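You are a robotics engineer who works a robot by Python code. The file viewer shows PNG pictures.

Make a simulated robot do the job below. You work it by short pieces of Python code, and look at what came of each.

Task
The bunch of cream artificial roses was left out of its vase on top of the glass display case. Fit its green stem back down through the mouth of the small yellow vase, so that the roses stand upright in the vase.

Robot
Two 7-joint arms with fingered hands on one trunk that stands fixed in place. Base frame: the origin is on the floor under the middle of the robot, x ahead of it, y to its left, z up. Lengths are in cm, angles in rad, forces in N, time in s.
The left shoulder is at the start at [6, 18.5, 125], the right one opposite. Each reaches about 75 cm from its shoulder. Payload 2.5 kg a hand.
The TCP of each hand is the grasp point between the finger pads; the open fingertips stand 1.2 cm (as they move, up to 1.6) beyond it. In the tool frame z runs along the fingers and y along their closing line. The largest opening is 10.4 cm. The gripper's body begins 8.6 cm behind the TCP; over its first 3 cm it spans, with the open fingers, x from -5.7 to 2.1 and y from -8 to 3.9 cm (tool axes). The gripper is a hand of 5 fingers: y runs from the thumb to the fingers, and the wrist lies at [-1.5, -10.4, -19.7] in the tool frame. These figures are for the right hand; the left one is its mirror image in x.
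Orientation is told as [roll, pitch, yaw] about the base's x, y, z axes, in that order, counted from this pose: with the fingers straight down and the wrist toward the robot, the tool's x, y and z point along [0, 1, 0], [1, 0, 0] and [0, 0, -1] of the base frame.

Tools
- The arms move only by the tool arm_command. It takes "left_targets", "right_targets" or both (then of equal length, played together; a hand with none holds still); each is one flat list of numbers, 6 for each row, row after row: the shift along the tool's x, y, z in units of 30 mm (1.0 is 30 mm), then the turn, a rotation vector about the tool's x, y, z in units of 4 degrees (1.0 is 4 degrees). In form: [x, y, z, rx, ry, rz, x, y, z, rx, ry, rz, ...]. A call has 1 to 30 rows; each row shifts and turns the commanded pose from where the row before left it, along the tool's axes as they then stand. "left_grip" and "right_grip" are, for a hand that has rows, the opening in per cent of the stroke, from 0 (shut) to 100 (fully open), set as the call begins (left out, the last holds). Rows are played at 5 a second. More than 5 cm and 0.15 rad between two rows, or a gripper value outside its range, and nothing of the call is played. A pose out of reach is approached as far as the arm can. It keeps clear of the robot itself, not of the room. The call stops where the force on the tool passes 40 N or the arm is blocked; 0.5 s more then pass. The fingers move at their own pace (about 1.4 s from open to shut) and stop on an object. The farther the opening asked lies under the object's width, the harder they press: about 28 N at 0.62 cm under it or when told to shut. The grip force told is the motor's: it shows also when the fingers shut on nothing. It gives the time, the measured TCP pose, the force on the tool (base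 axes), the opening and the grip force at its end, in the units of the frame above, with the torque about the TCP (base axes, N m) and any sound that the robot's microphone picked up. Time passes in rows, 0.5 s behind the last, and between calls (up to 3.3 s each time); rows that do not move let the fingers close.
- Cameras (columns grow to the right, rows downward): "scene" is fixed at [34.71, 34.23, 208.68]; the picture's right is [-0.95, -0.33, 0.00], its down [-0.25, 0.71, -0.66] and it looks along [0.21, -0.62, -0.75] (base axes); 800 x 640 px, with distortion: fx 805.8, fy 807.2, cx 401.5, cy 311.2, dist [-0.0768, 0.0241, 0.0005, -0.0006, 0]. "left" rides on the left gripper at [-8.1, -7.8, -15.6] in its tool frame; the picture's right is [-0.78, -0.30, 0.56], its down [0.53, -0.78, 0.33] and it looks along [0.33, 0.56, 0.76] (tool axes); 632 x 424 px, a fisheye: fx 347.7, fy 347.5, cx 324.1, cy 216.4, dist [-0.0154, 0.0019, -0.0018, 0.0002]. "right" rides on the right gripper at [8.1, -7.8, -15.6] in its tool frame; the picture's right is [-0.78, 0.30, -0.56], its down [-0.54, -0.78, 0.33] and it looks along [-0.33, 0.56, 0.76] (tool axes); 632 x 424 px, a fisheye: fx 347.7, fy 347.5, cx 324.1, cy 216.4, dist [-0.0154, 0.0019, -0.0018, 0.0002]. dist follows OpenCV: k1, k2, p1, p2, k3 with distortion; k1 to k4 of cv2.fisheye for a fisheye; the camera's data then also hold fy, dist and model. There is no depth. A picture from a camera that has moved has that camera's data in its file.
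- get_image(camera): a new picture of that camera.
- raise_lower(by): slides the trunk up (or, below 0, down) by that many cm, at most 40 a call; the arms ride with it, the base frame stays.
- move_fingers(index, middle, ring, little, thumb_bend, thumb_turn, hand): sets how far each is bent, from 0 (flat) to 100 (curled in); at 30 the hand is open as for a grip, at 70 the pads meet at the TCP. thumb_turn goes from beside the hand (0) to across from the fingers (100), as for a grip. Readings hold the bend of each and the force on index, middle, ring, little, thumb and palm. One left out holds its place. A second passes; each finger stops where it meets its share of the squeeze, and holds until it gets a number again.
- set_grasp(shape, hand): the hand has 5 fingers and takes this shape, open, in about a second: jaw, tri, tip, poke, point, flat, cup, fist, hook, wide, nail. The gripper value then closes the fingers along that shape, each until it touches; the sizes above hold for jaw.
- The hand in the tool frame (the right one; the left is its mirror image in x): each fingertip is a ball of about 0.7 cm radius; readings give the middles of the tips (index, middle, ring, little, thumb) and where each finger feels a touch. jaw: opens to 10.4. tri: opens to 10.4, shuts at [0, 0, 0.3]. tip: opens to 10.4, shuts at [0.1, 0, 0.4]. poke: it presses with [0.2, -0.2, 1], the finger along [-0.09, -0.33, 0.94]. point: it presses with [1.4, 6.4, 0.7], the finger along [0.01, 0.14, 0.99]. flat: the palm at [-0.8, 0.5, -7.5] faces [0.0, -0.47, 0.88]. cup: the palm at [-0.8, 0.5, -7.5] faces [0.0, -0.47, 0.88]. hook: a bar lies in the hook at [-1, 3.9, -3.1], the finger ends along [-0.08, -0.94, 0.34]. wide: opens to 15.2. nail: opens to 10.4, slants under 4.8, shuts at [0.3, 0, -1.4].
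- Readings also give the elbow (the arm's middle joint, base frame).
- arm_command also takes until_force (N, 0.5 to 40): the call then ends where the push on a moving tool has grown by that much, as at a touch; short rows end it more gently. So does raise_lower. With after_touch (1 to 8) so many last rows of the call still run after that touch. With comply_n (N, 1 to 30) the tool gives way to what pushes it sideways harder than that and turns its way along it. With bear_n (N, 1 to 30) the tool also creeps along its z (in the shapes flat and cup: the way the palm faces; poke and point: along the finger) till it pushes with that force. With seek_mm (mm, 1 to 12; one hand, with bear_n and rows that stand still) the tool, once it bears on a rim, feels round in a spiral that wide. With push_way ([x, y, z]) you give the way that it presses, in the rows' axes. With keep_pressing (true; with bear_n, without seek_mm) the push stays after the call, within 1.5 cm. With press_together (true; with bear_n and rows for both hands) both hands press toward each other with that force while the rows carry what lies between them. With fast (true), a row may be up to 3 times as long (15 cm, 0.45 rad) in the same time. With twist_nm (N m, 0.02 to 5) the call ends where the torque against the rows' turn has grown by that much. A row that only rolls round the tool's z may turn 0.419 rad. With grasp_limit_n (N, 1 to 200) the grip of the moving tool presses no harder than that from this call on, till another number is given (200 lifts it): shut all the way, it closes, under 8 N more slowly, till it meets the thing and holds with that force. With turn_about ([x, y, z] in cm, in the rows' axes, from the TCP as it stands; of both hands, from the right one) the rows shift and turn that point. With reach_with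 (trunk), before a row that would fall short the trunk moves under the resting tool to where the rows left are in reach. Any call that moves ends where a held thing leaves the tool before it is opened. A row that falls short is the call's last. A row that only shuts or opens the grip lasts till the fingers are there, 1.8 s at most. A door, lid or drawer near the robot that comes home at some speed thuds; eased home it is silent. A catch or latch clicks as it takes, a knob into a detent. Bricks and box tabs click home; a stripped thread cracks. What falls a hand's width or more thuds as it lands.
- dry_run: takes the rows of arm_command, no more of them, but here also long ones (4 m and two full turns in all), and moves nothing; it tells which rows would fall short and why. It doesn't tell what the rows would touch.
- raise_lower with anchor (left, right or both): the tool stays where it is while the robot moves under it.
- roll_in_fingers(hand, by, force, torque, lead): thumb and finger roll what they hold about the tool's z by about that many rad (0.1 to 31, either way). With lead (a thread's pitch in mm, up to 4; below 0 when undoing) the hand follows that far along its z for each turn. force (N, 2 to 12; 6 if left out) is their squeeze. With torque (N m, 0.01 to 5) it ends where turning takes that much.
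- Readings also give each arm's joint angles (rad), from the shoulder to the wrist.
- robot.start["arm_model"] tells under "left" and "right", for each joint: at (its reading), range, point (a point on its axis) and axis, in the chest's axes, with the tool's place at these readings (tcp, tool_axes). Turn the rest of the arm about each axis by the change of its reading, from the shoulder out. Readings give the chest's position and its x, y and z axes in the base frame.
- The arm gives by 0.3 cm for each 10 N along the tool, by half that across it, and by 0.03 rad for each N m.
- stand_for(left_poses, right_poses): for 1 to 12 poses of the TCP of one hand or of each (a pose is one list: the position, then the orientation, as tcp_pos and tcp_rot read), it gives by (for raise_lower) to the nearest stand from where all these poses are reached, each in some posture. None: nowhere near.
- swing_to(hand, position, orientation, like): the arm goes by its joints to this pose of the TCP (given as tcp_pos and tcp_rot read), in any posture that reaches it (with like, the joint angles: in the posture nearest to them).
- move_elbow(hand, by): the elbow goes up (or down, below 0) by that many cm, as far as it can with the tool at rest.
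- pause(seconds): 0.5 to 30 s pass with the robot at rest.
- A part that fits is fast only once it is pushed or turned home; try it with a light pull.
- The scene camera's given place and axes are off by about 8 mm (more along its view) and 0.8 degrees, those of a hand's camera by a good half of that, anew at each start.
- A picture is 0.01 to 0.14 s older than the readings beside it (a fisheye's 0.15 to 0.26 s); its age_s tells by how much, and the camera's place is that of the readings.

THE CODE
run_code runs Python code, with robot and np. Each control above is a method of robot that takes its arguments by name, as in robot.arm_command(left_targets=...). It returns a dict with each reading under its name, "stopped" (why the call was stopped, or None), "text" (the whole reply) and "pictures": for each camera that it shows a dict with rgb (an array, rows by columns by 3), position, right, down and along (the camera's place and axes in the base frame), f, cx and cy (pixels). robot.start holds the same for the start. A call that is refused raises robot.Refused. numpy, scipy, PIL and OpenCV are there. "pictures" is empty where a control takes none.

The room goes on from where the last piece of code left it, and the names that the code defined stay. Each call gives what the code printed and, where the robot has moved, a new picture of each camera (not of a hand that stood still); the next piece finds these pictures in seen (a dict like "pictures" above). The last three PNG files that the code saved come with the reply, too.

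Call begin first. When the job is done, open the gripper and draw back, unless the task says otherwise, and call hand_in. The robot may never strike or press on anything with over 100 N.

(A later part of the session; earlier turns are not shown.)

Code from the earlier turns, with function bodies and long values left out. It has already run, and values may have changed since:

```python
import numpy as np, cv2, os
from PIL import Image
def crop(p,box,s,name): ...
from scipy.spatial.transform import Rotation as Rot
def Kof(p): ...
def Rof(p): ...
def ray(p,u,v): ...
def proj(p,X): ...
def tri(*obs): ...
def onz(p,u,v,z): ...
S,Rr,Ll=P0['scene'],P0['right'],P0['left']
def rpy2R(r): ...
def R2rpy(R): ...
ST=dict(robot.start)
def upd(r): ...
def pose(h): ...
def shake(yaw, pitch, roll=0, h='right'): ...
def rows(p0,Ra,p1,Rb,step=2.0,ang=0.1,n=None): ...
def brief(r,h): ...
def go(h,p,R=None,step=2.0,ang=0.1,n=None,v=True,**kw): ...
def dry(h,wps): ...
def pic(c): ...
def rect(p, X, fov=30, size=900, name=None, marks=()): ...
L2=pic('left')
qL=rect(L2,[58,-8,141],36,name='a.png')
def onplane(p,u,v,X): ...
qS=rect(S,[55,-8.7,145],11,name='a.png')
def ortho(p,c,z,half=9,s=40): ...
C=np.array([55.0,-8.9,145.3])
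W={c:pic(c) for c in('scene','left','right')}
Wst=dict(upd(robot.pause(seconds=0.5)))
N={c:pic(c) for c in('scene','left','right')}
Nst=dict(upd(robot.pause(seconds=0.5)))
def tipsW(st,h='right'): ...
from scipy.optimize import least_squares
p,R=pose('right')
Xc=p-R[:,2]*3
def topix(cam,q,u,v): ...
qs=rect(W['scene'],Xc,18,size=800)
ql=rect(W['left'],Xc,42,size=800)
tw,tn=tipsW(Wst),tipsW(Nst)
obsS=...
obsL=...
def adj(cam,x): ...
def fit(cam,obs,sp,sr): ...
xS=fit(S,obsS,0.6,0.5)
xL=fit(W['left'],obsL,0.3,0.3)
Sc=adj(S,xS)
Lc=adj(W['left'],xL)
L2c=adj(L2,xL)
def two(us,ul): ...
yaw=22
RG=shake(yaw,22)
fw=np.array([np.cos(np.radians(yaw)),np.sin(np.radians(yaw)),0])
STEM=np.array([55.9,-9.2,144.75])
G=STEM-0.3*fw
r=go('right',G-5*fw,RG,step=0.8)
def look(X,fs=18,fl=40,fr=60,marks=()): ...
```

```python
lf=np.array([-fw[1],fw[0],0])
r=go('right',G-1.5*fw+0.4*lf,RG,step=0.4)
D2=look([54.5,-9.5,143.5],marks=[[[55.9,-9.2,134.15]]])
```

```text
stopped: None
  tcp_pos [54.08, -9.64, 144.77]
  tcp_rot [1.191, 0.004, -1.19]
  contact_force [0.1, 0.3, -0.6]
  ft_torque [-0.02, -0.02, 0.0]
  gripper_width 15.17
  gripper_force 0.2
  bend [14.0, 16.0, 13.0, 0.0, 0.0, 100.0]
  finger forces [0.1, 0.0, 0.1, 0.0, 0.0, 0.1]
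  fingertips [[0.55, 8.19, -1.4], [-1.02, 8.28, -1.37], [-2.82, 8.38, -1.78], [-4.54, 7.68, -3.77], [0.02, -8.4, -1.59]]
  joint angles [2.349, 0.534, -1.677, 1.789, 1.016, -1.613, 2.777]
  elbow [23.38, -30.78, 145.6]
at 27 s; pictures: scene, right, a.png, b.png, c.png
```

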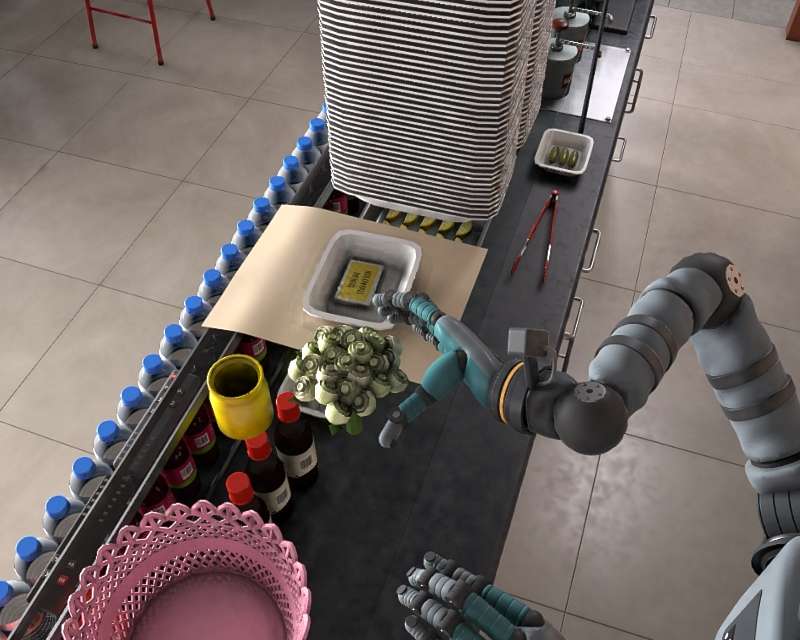

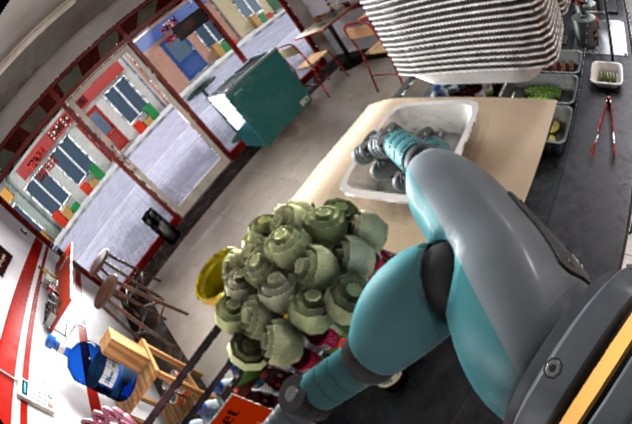

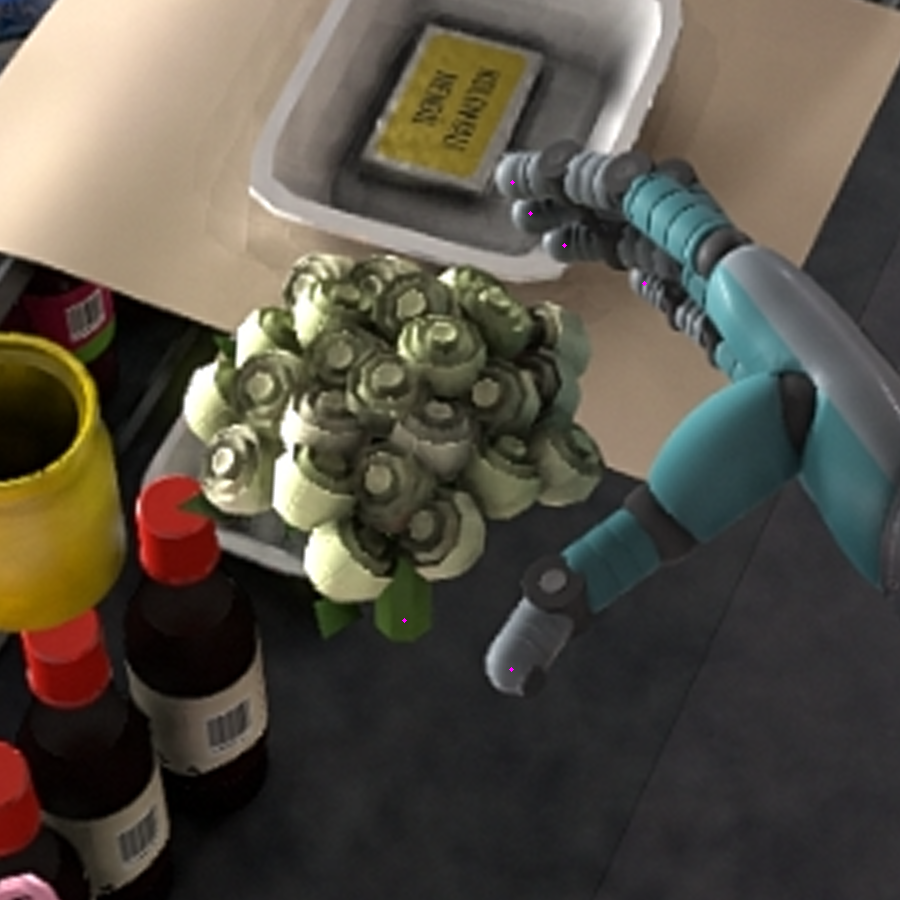

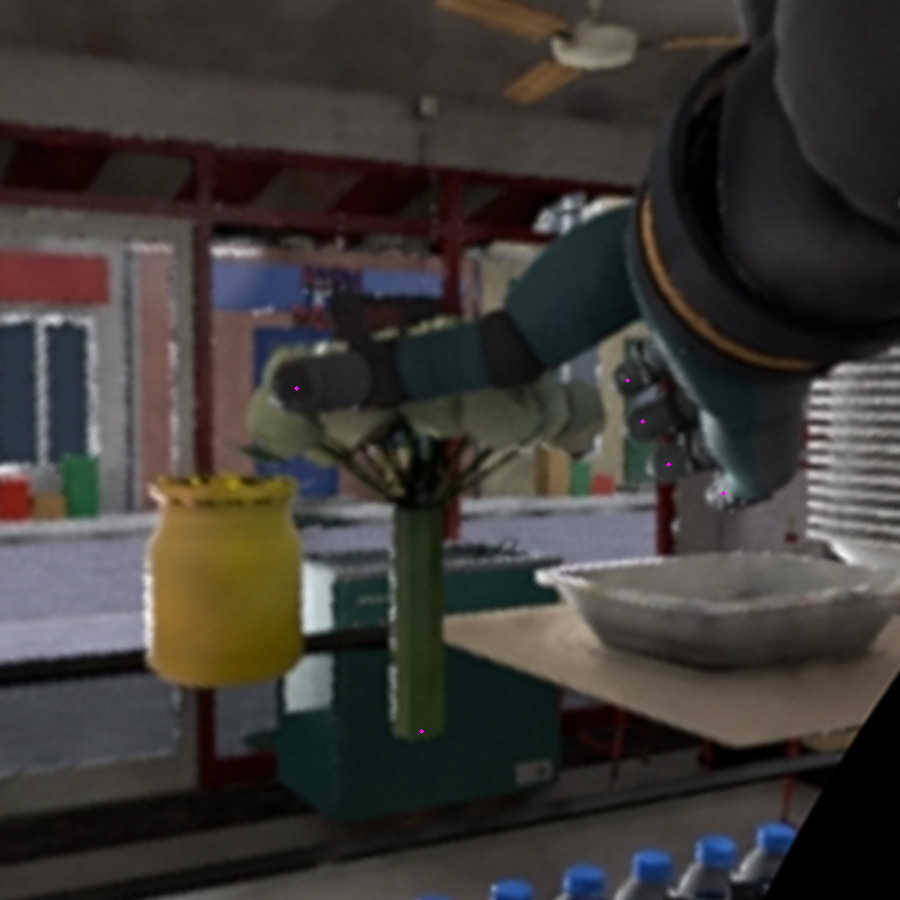

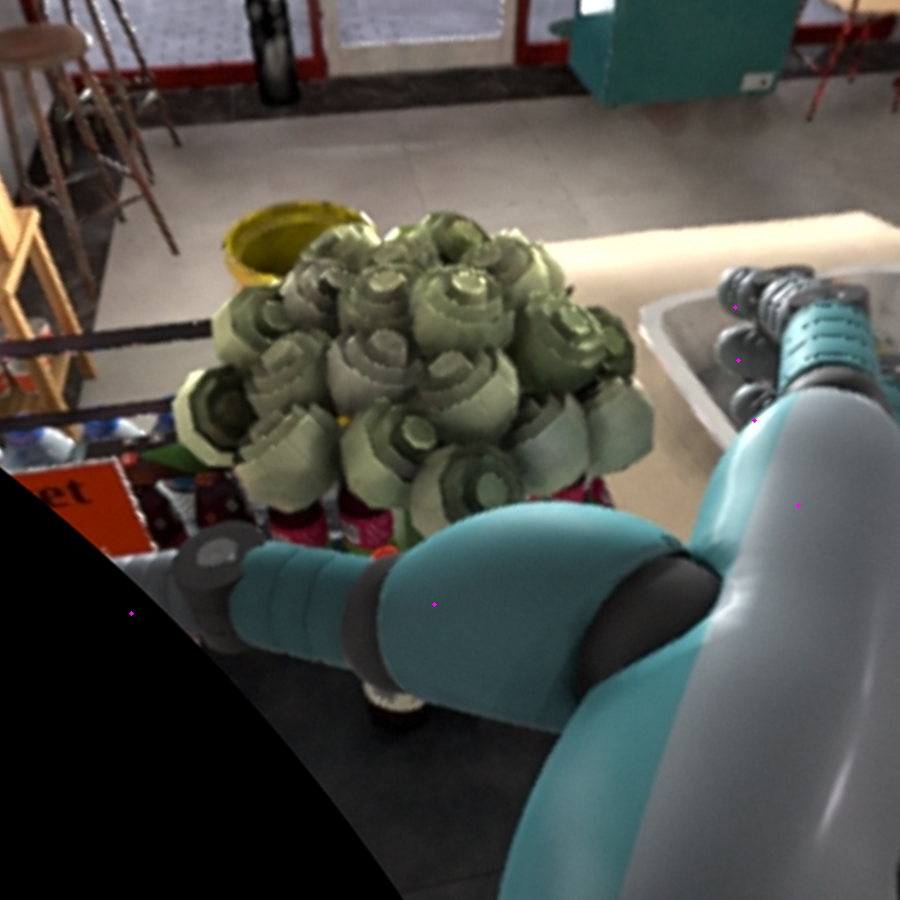

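```python
G=STEM-0.3*fw+[0,0,-0.2]
go('right',G+0.2*lf,RG,step=0.3,v=False)
r=upd(robot.arm_command(right_targets=[0]*6*5,right_grip=84,grasp_limit_n=5)); brief(r,'right')
D3=look([55.5,-9.2,143.5],marks=[[[55.9,-9.2,134.15]]])
```

```text
stopped: None
  tcp_pos [55.56, -8.97, 144.56]
  tcp_rot [1.191, -0.003, -1.19]
  contact_force [0.8, 0.9, 0.4]
  ft_torque [-0.03, -0.03, -0.01]
  gripper_width 12.64
  gripper_force 0.1
  bend [23.0, 23.0, 22.0, 15.0, 0.0, 100.0]
  finger forces [0.0, 0.0, 0.0, 0.0, 0.0, 0.0]
  fingertips [[0.56, 7.13, -0.45], [-1.06, 7.12, -0.33], [-2.78, 7.13, -0.61], [-4.24, 6.81, -2.68], [0.04, -7.06, -0.52]]
  joint angles [2.323, 0.499, -1.686, 1.731, 0.988, -1.588, 2.761]
  elbow [24.46, -29.65, 145.55]
at 31 s; pictures: scene, right, a.png, b.png, c.png
```

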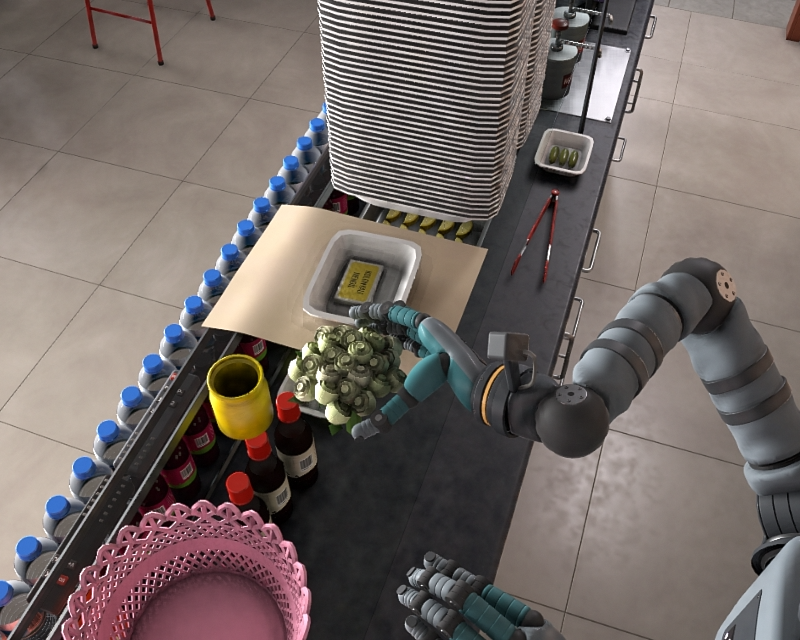

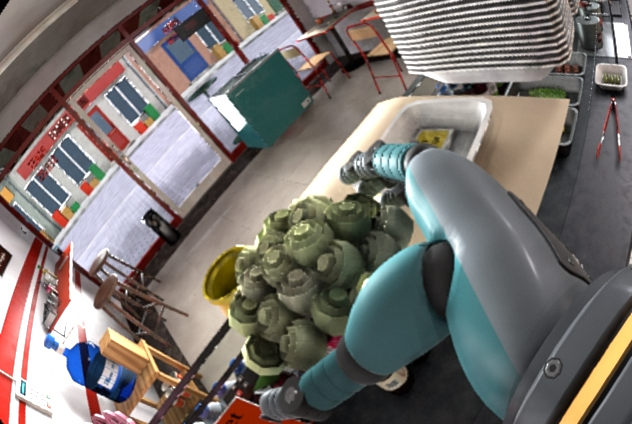

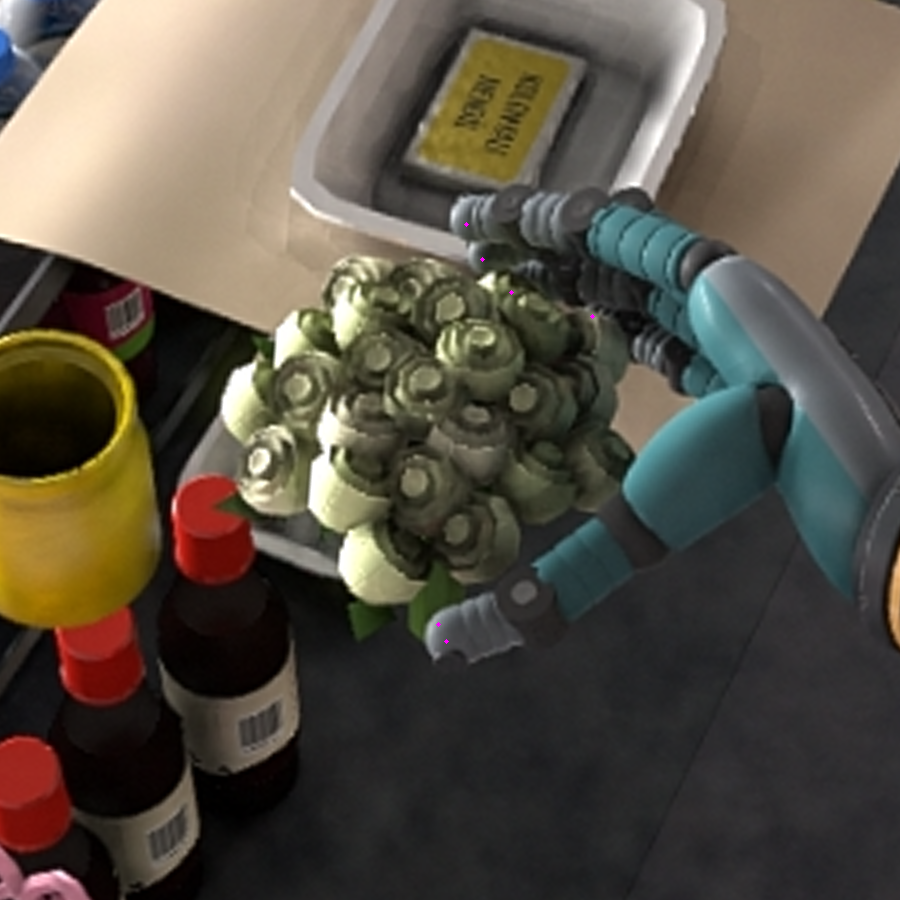

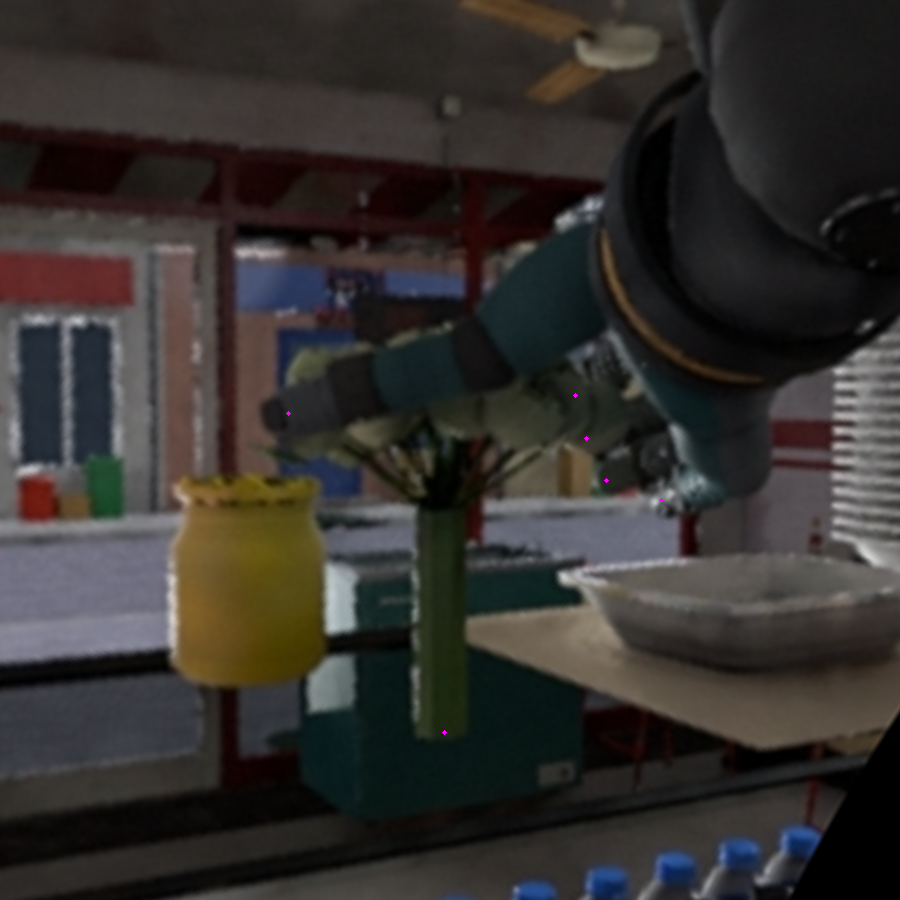

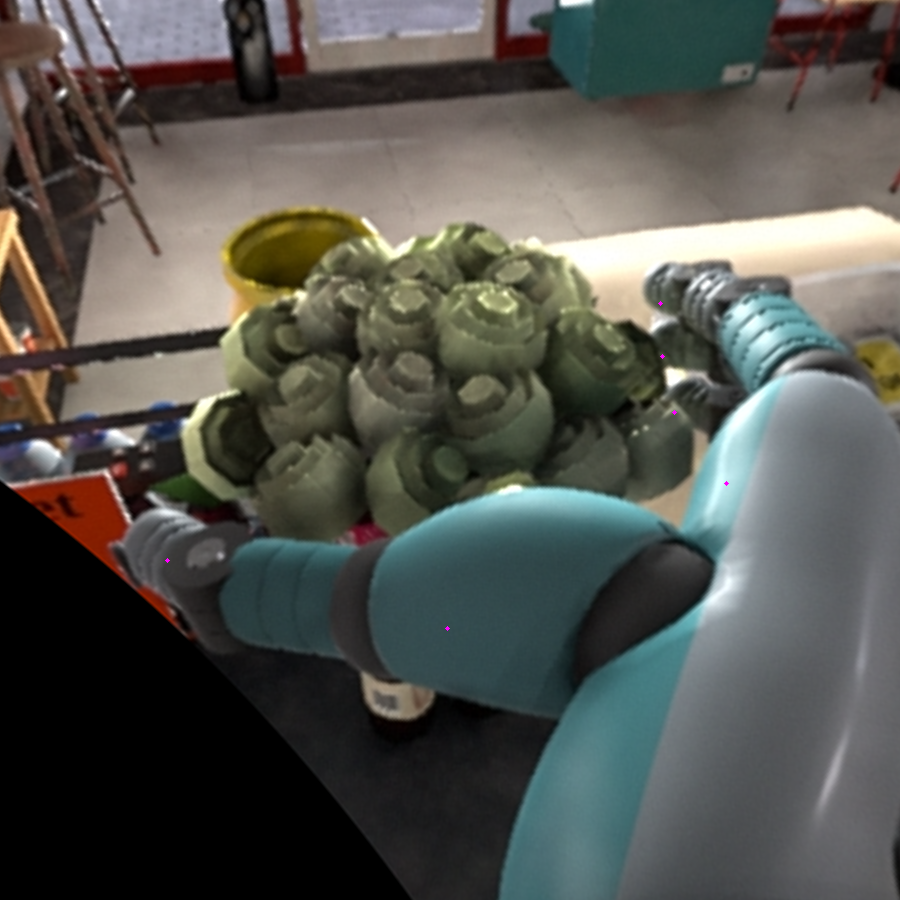

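```python
def fr(r): print(r['stopped'],r['right_gripper_width'],r['right_gripper_force'],r['right_finger forces'],r['right_contact_force'],[ (k,v) for k,v in r.items() if 'touch' in k or 'sound' in k])
for g in (79,75,71,67):
    r=upd(robot.arm_command(right_targets=[0]*6*3,right_grip=g,grasp_limit_n=5)); print(g,end=' '); fr(r)
    f=r['right_finger forces']
    if f[4]>1.0 and max(f[:3])>0.5: break
print(r['text'])
D4=look([55.5,-9.2,143.5],marks=[[[55.9,-9.2,134.15]]])
```

```text
79 None 12.1 0.0 [0.1, 0.0, 0.0, 0.0, 0.1, 0.0] [0.4, -1.0, -0.3] []
75 None 11.45 0.0 [0.1, 0.0, 0.1, 0.0, 0.0, 0.1] [0.1, -0.5, -0.5] []
71 None 10.94 0.1 [0.1, 0.0, 0.0, 0.0, 0.0, 0.0] [0.4, -0.3, 0.0] []
67 None 9.66 1.0 [1.6, 1.1, 0.0, 0.0, 1.7, 0.0] [0.0, -0.3, 1.1] [('right_touch', [[0.23, 5.07, 0.56], [-0.68, 5.4, -0.24], None, None, [-0.28, -5.05, -0.18]])]
clock: 36.4
left_tcp_pos: [39.05, 11.15, 145.02]
left_tcp_rot: [0.009, -1.084, -0.355]
left_contact_force: [0.0, 0.2, 0.3]
left_mean force: [-0.01, 0.08, 0.26]
left_ft_torque: [-0.04, -0.03, -0.04]
left_gripper_width: 10.36
left_gripper_force: 0.0
left_shape: jaw
left_bend: [30.0, 30.0, 30.0, 30.0, 30.0, 97.0]
left_finger forces: [0.1, 0.0, 0.0, 0.0, 0.0, 0.0]
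left_fingertips: [[-0.57, 5.85, 0.28], [1.08, 5.92, 0.35], [2.78, 5.96, 0.03], [4.35, 5.76, -1.92], [-0.02, -5.86, 0.22]]
left_joint angles: [2.309, 1.253, -1.372, 2.51, -2.265, 1.051, -1.822]
left_elbow: [13.48, 43.57, 136.3]
right_tcp_pos: [55.54, -9.1, 144.49]
right_tcp_rot: [1.191, -0.003, -1.19]
right_contact_force: [0.0, -0.3, 1.1]
right_mean force: [-0.03, 0.18, 0.55]
right_ft_torque: [0.01, 0.01, -0.01]
right_gripper_width: 9.66
right_gripper_force: 1.0
right_shape: wide
right_bend: [33.0, 33.0, 38.0, 41.0, 32.0, 97.0]
right_finger forces: [1.6, 1.1, 0.0, 0.0, 1.7, 0.0]
right_fingertips: [[0.69, 5.48, 0.47], [-1.1, 5.46, 0.45], [-2.72, 4.91, 0.0], [-4.18, 4.59, -1.4], [0.03, -5.7, 0.35]]
right_touch: [[0.23, 5.07, 0.56], [-0.68, 5.4, -0.24], -, -, [-0.28, -5.05, -0.18]]
right_joint angles: [2.323, 0.499, -1.686, 1.731, 0.988, -1.588, 2.761]
right_elbow: [24.16, -29.77, 145.84]
right joints allow a turn about the tool's z of: [0.873, -6.283]
trunk travel left (down, up): [-84.5, 0.5]
chest position: [0.38, 0.04, 128.98]
chest axes: [[1.0, 0.0, -0.0028], [0.0, 1.0, -0.0007], [0.0028, 0.0007, 1.0]]
at 37 s; pictures: scene, right, a.png, b.png, c.png
```

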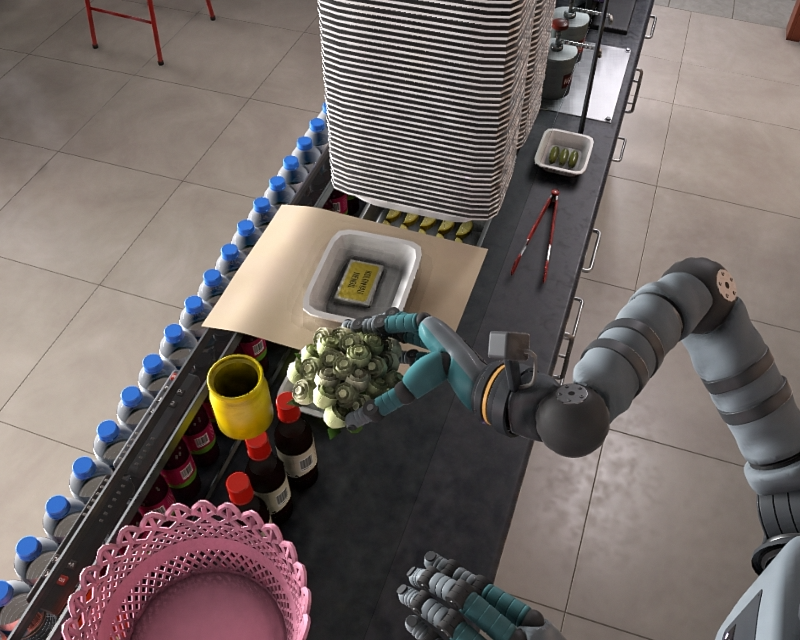

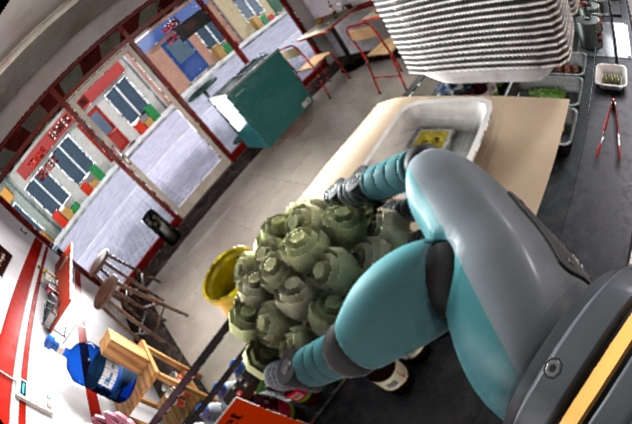

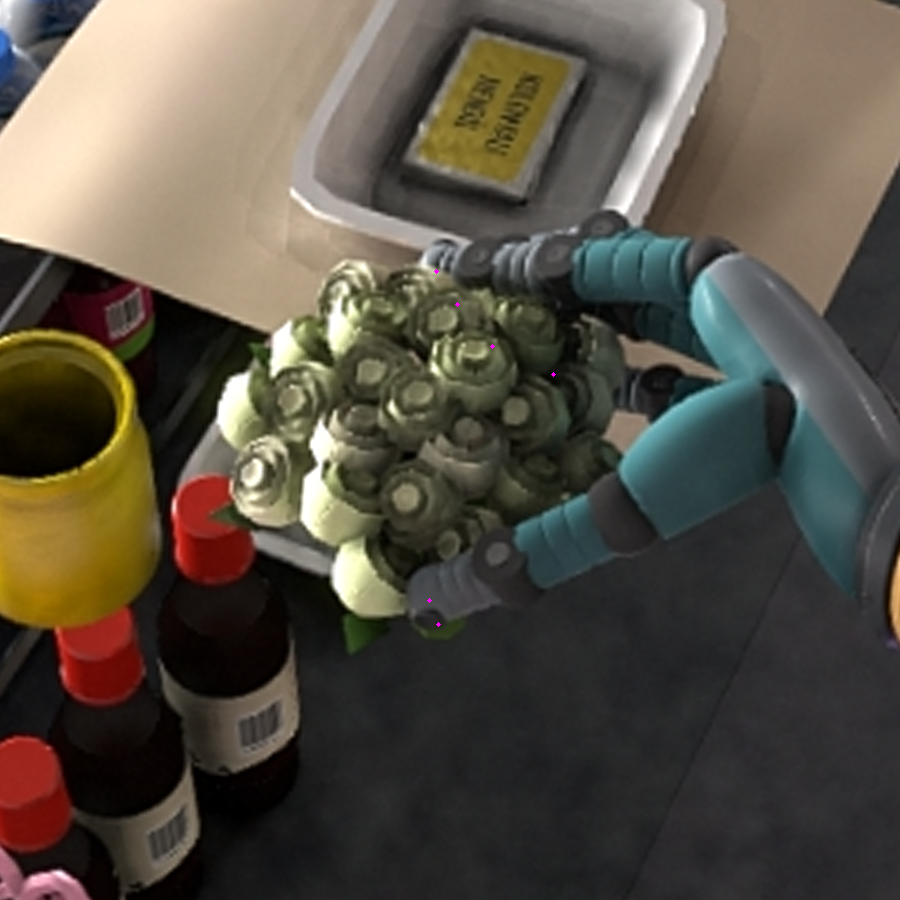

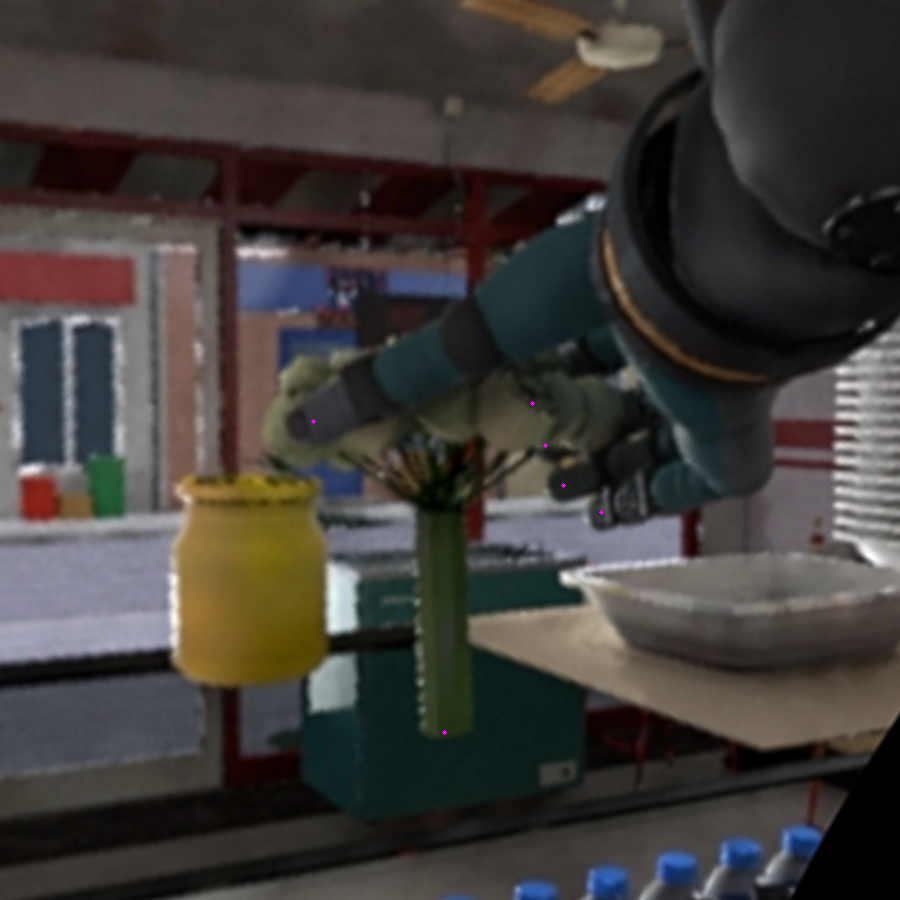

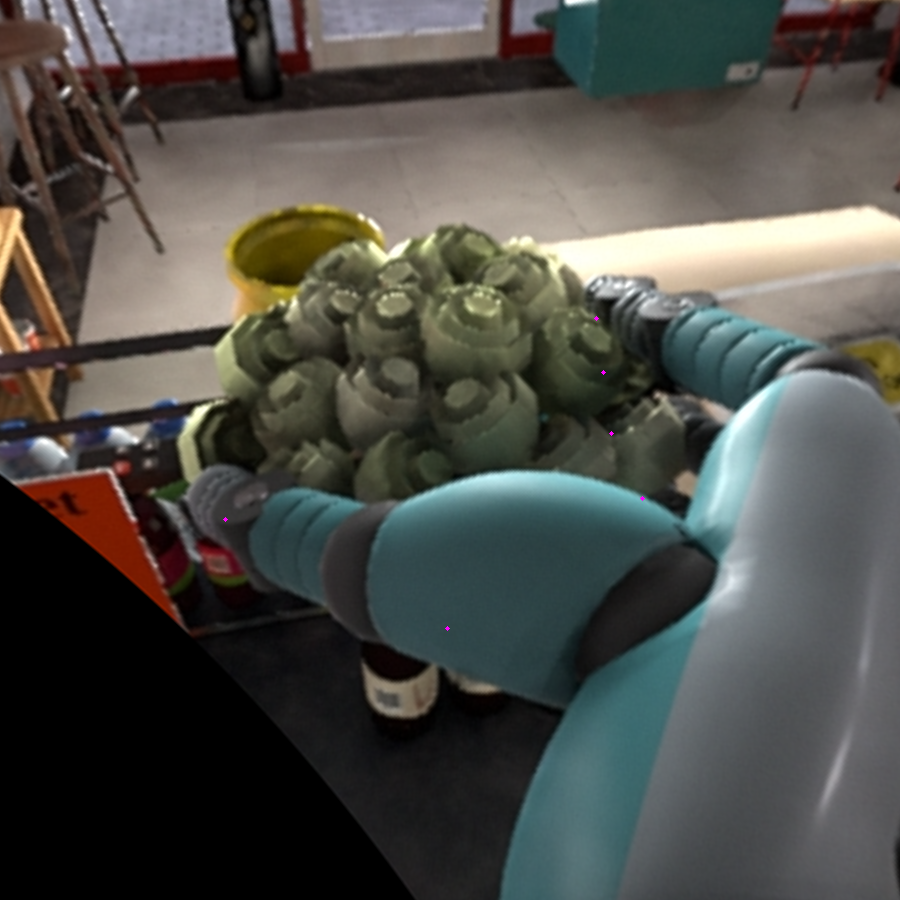

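```python
r=upd(robot.arm_command(right_targets=[0]*6*5,right_grip=63,grasp_limit_n=6)); fr(r); print(r['right_fingertips'])
p,R=pose('right')
f=r['right_finger forces']
if f[4]>2.5:
    r=go('right',p+[0,0,1.5],R,step=0.3); fr(r)
D5=look([55.5,-9.2,143.5],marks=[[[55.9,-9.2,134.15]]]); fr(ST); print(ST['right_mean force'])
```

```text
None 9.33 1.0 [1.0, 0.9, 0.0, 0.0, 1.1, 0.1] [0.1, 0.3, 0.7] [('right_touch', [[0.37, 5.03, 0.57], [-0.62, 4.97, -0.08], None, None, [-0.49, -5.2, 0.21]])]
[[0.75, 5.42, 0.42], [-1.13, 5.19, 0.45], [-2.76, 4.7, 0.06], [-4.32, 4.77, -1.5], [-0.02, -5.81, 0.19]]
None 9.4 1.5 [1.8, 0.8, 0.0, 0.1, 1.4, 0.1] [-0.5, 0.9, 1.1] [('right_touch', [[0.27, 4.4, -1.14], [-0.66, 4.91, -0.02], None, None, [-0.41, -5.05, 0.37]])]
[-0.03, -0.19, 0.4]
at 39 s; pictures: scene, a.png, b.png, c.png
```

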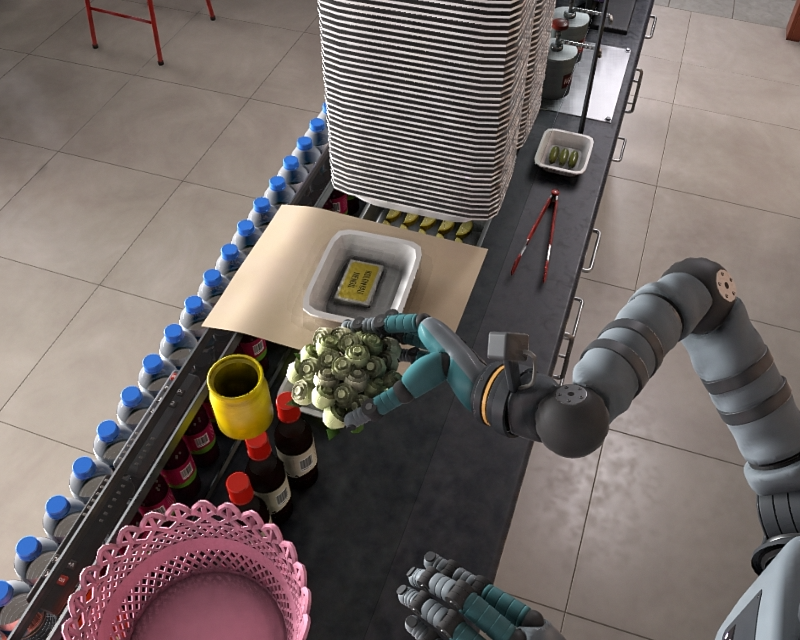

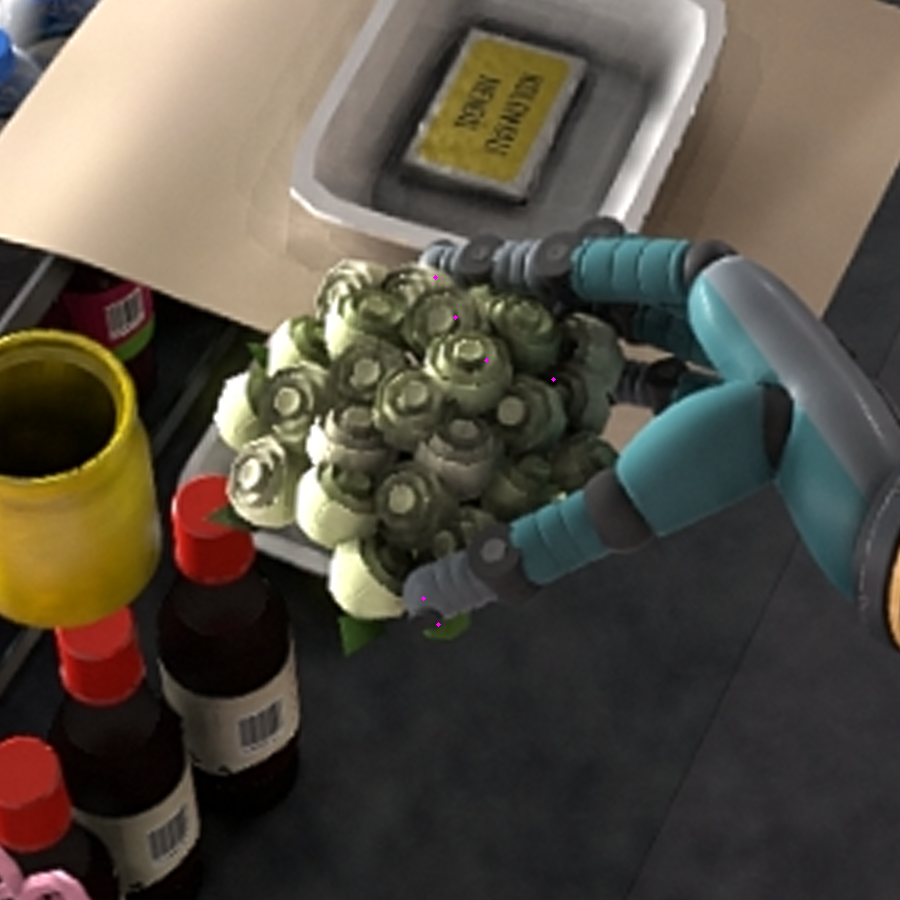

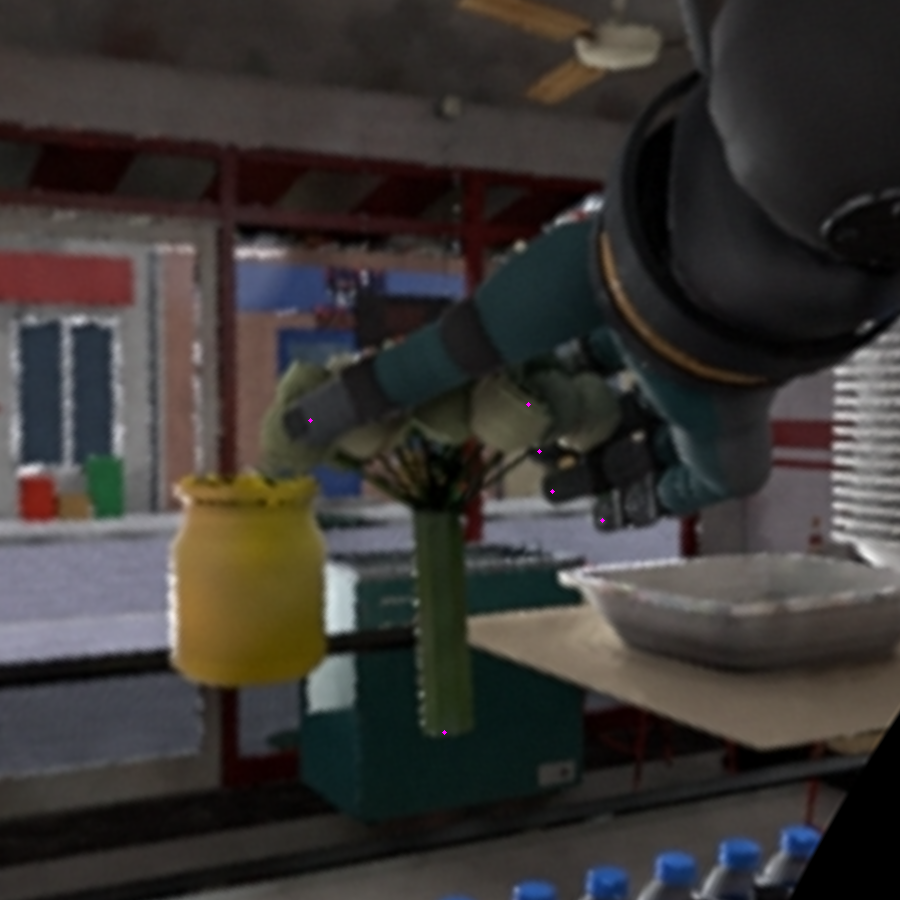

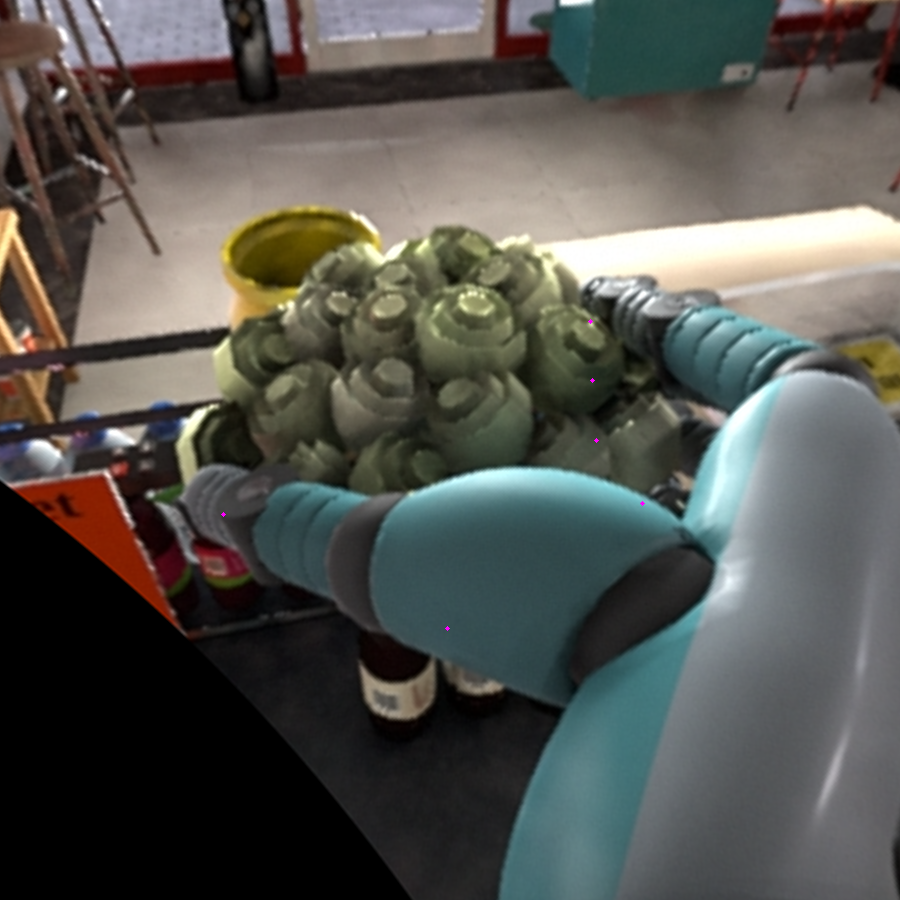

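```python
r=upd(robot.pause(seconds=1.0)); fr(r); print(r['right_fingertips'],r['right_mean force'])
r=upd(robot.arm_command(right_targets=[0]*6*5,right_grip=57,grasp_limit_n=6)); fr(r); print(r['right_fingertips'],r['right_mean force'])
r=upd(robot.pause(seconds=1.0)); fr(r); print(r['right_fingertips'],r['right_mean force'],r['right_bend'])
D6=look([55.5,-9.2,143.5],marks=[[[55.9,-9.2,134.15]]]); fr(ST); print(ST['right_mean force'])
```

```text
None 9.38 1.0 [2.2, 0.0, 0.0, 0.0, 1.1, 0.0] [0.9, -1.5, 1.9] [('right_touch', [[0.35, 4.03, -0.96], None, None, None, [-0.19, -5.31, 0.04]])]
[[0.62, 5.06, 0.49], [-1.15, 5.06, 0.44], [-2.76, 4.7, 0.06], [-4.32, 4.77, -1.5], [0.01, -5.78, 0.19]] [0.01, -0.63, 2.61]
None 9.25 6.2 [4.6, 0.3, 0.1, 0.0, 5.2, 0.0] [-0.6, 0.0, 3.1] [('right_touch', [[0.38, 4.13, -0.93], None, None, None, [-0.14, -5.04, -0.2]])]
[[0.64, 4.95, 0.54], [-1.07, 4.81, 0.38], [-2.76, 4.7, 0.06], [-4.27, 4.7, -1.48], [0.1, -5.64, 0.29]] [-0.58, 0.03, 3.06]
None 9.2 6.0 [4.6, 0.0, 0.1, 0.0, 4.8, 0.0] [-0.2, 1.0, 4.5] [('right_touch', [[0.3, 3.99, -0.89], None, None, None, [-0.32, -5.03, -0.01]])]
[[0.64, 4.95, 0.54], [-1.07, 4.81, 0.38], [-2.76, 4.7, 0.06], [-4.27, 4.7, -1.48], [0.1, -5.64, 0.29]] [0.0, 0.15, 3.77] [35.0, 39.0, 40.0, 42.0, 34.0, 98.0]
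None 9.2 6.0 [4.2, 0.0, 0.0, 0.1, 4.6, 0.0] [0.0, 0.6, 4.1] [('right_touch', [[0.28, 4.0, -0.89], None, None, None, [-0.18, -4.86, 0.04]])]
[-0.51, 0.53, 3.6]
at 43 s; pictures: scene, a.png, b.png, c.png
```

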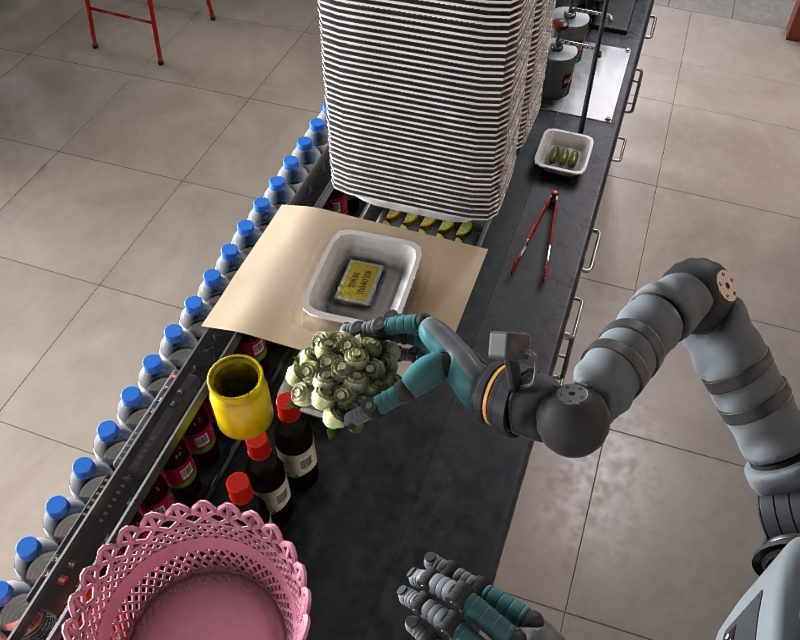

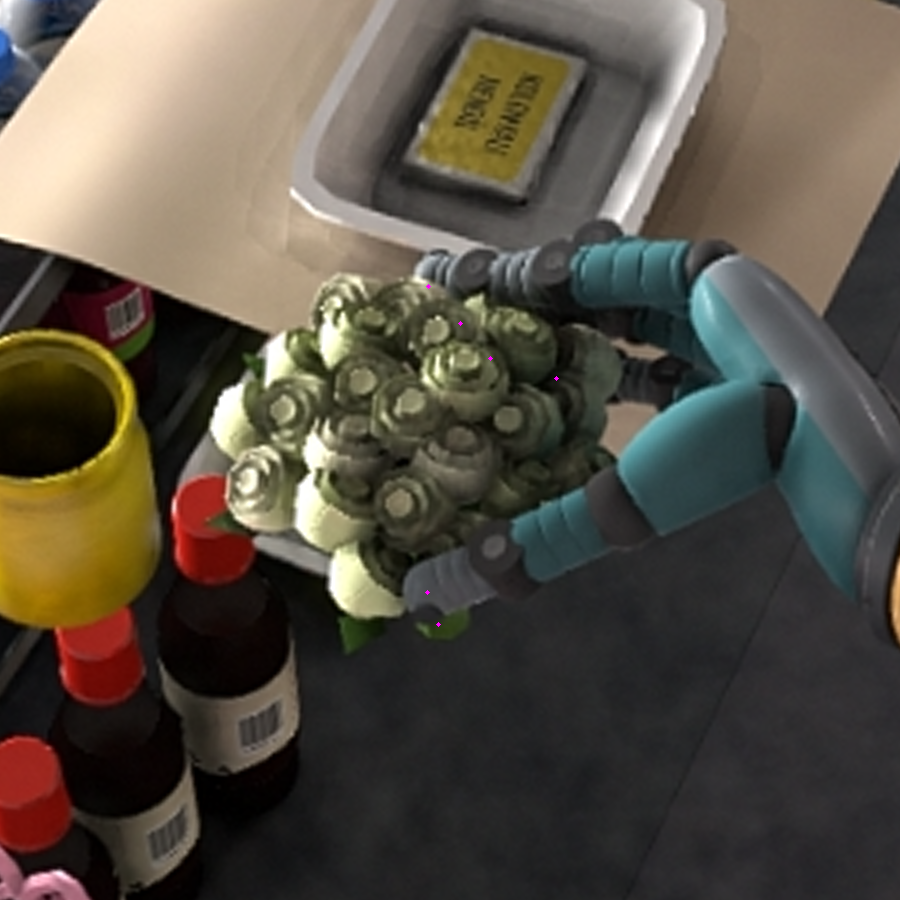

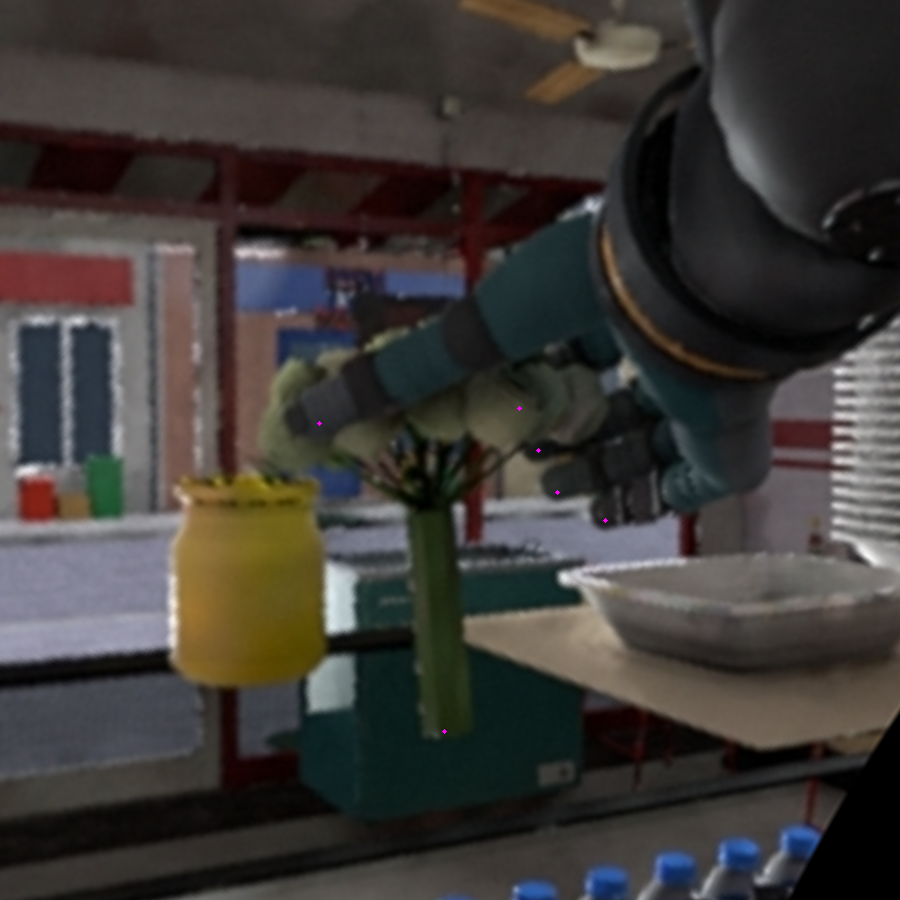

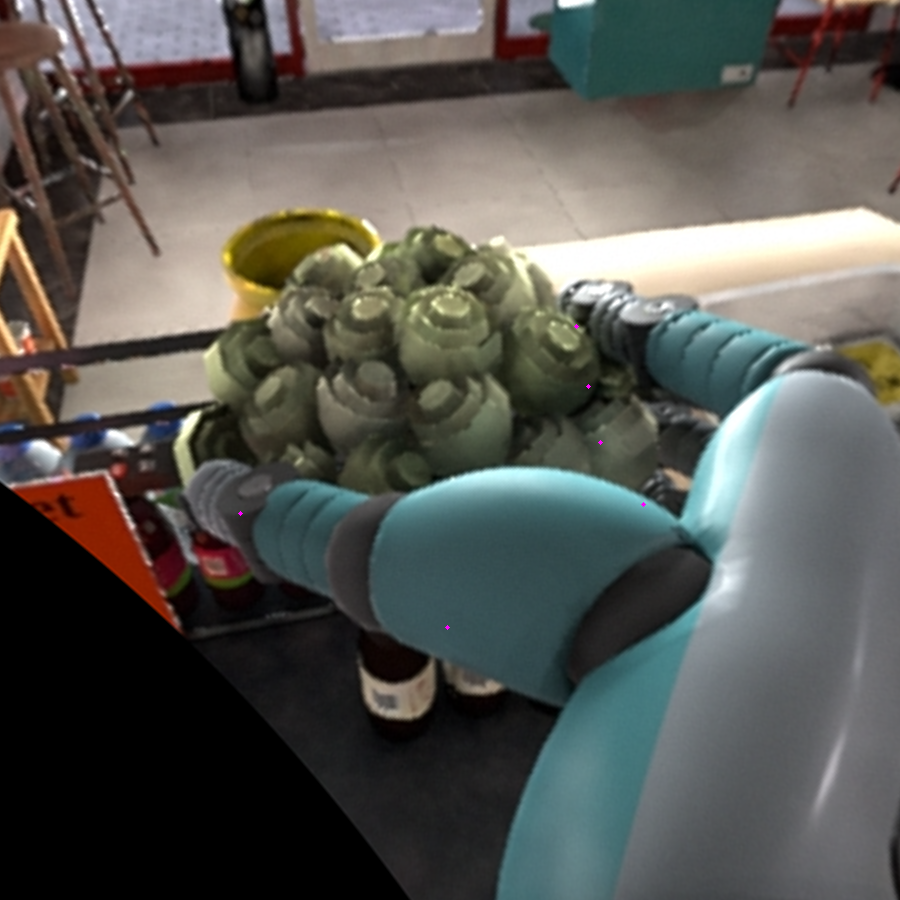

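```python
p,R=pose('right')
for dz in (0.3,0.7,1.2):
    r=go('right',p+[0,0,dz],R,step=0.15,v=False); fr(r); print(r['right_fingertips'])
    if r['stopped'] or r['right_finger forces'][4]<1: break
D7=look([55.5,-9.2,143.5],marks=[[[55.9,-9.2,134.15]]]); fr(ST); print(ST['right_mean force'],ST['right_tcp_pos'])
```

```text
None 9.24 5.8 [2.9, 0.4, 0.0, 0.0, 2.6, 0.1] [0.6, 0.0, 1.3] [('right_touch', [[0.32, 3.9, -0.82], [-0.73, 4.4, 0.21], None, None, [-0.26, -4.69, 0.28]])]
[[0.51, 4.81, 0.63], [-1.07, 4.81, 0.38], [-2.72, 4.61, 0.01], [-4.26, 4.78, -1.42], [-0.04, -5.21, 0.41]]
None 9.18 6.0 [1.5, 0.5, 0.0, 0.0, 1.3, 0.0] [-0.5, -0.1, 0.9] [('right_touch', [[0.25, 4.31, 0.52], [-0.73, 4.41, 0.26], None, None, [-0.27, -4.44, 0.43]])]
[[0.53, 4.6, 0.61], [-1.16, 4.71, 0.4], [-2.72, 4.61, 0.01], [-4.31, 4.69, -1.34], [0.02, -5.14, 0.37]]
None 9.03 5.8 [0.8, 0.0, 0.0, 0.1, 0.3, 0.0] [0.5, 0.1, 0.5] [('right_touch', [[0.31, 4.05, 0.68], None, None, None, [-0.24, -4.1, 0.54]])]
[[0.61, 4.35, 0.75], [-1.18, 4.81, 0.38], [-2.72, 4.99, -0.04], [-4.21, 5.06, -1.54], [-0.04, -4.65, 0.48]]
None 8.98 5.4 [0.8, 0.3, 0.1, 0.1, 0.5, 0.0] [-0.2, -0.2, 0.2] [('right_touch', [[0.29, 4.08, 0.68], [-0.88, 4.44, 0.28], None, None, [-0.22, -4.16, 0.51]])]
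[-0.06, 0.05, 1.2] [55.47, -9.09, 145.74]
at 47 s; pictures: scene, right, a.png, b.png, c.png
```

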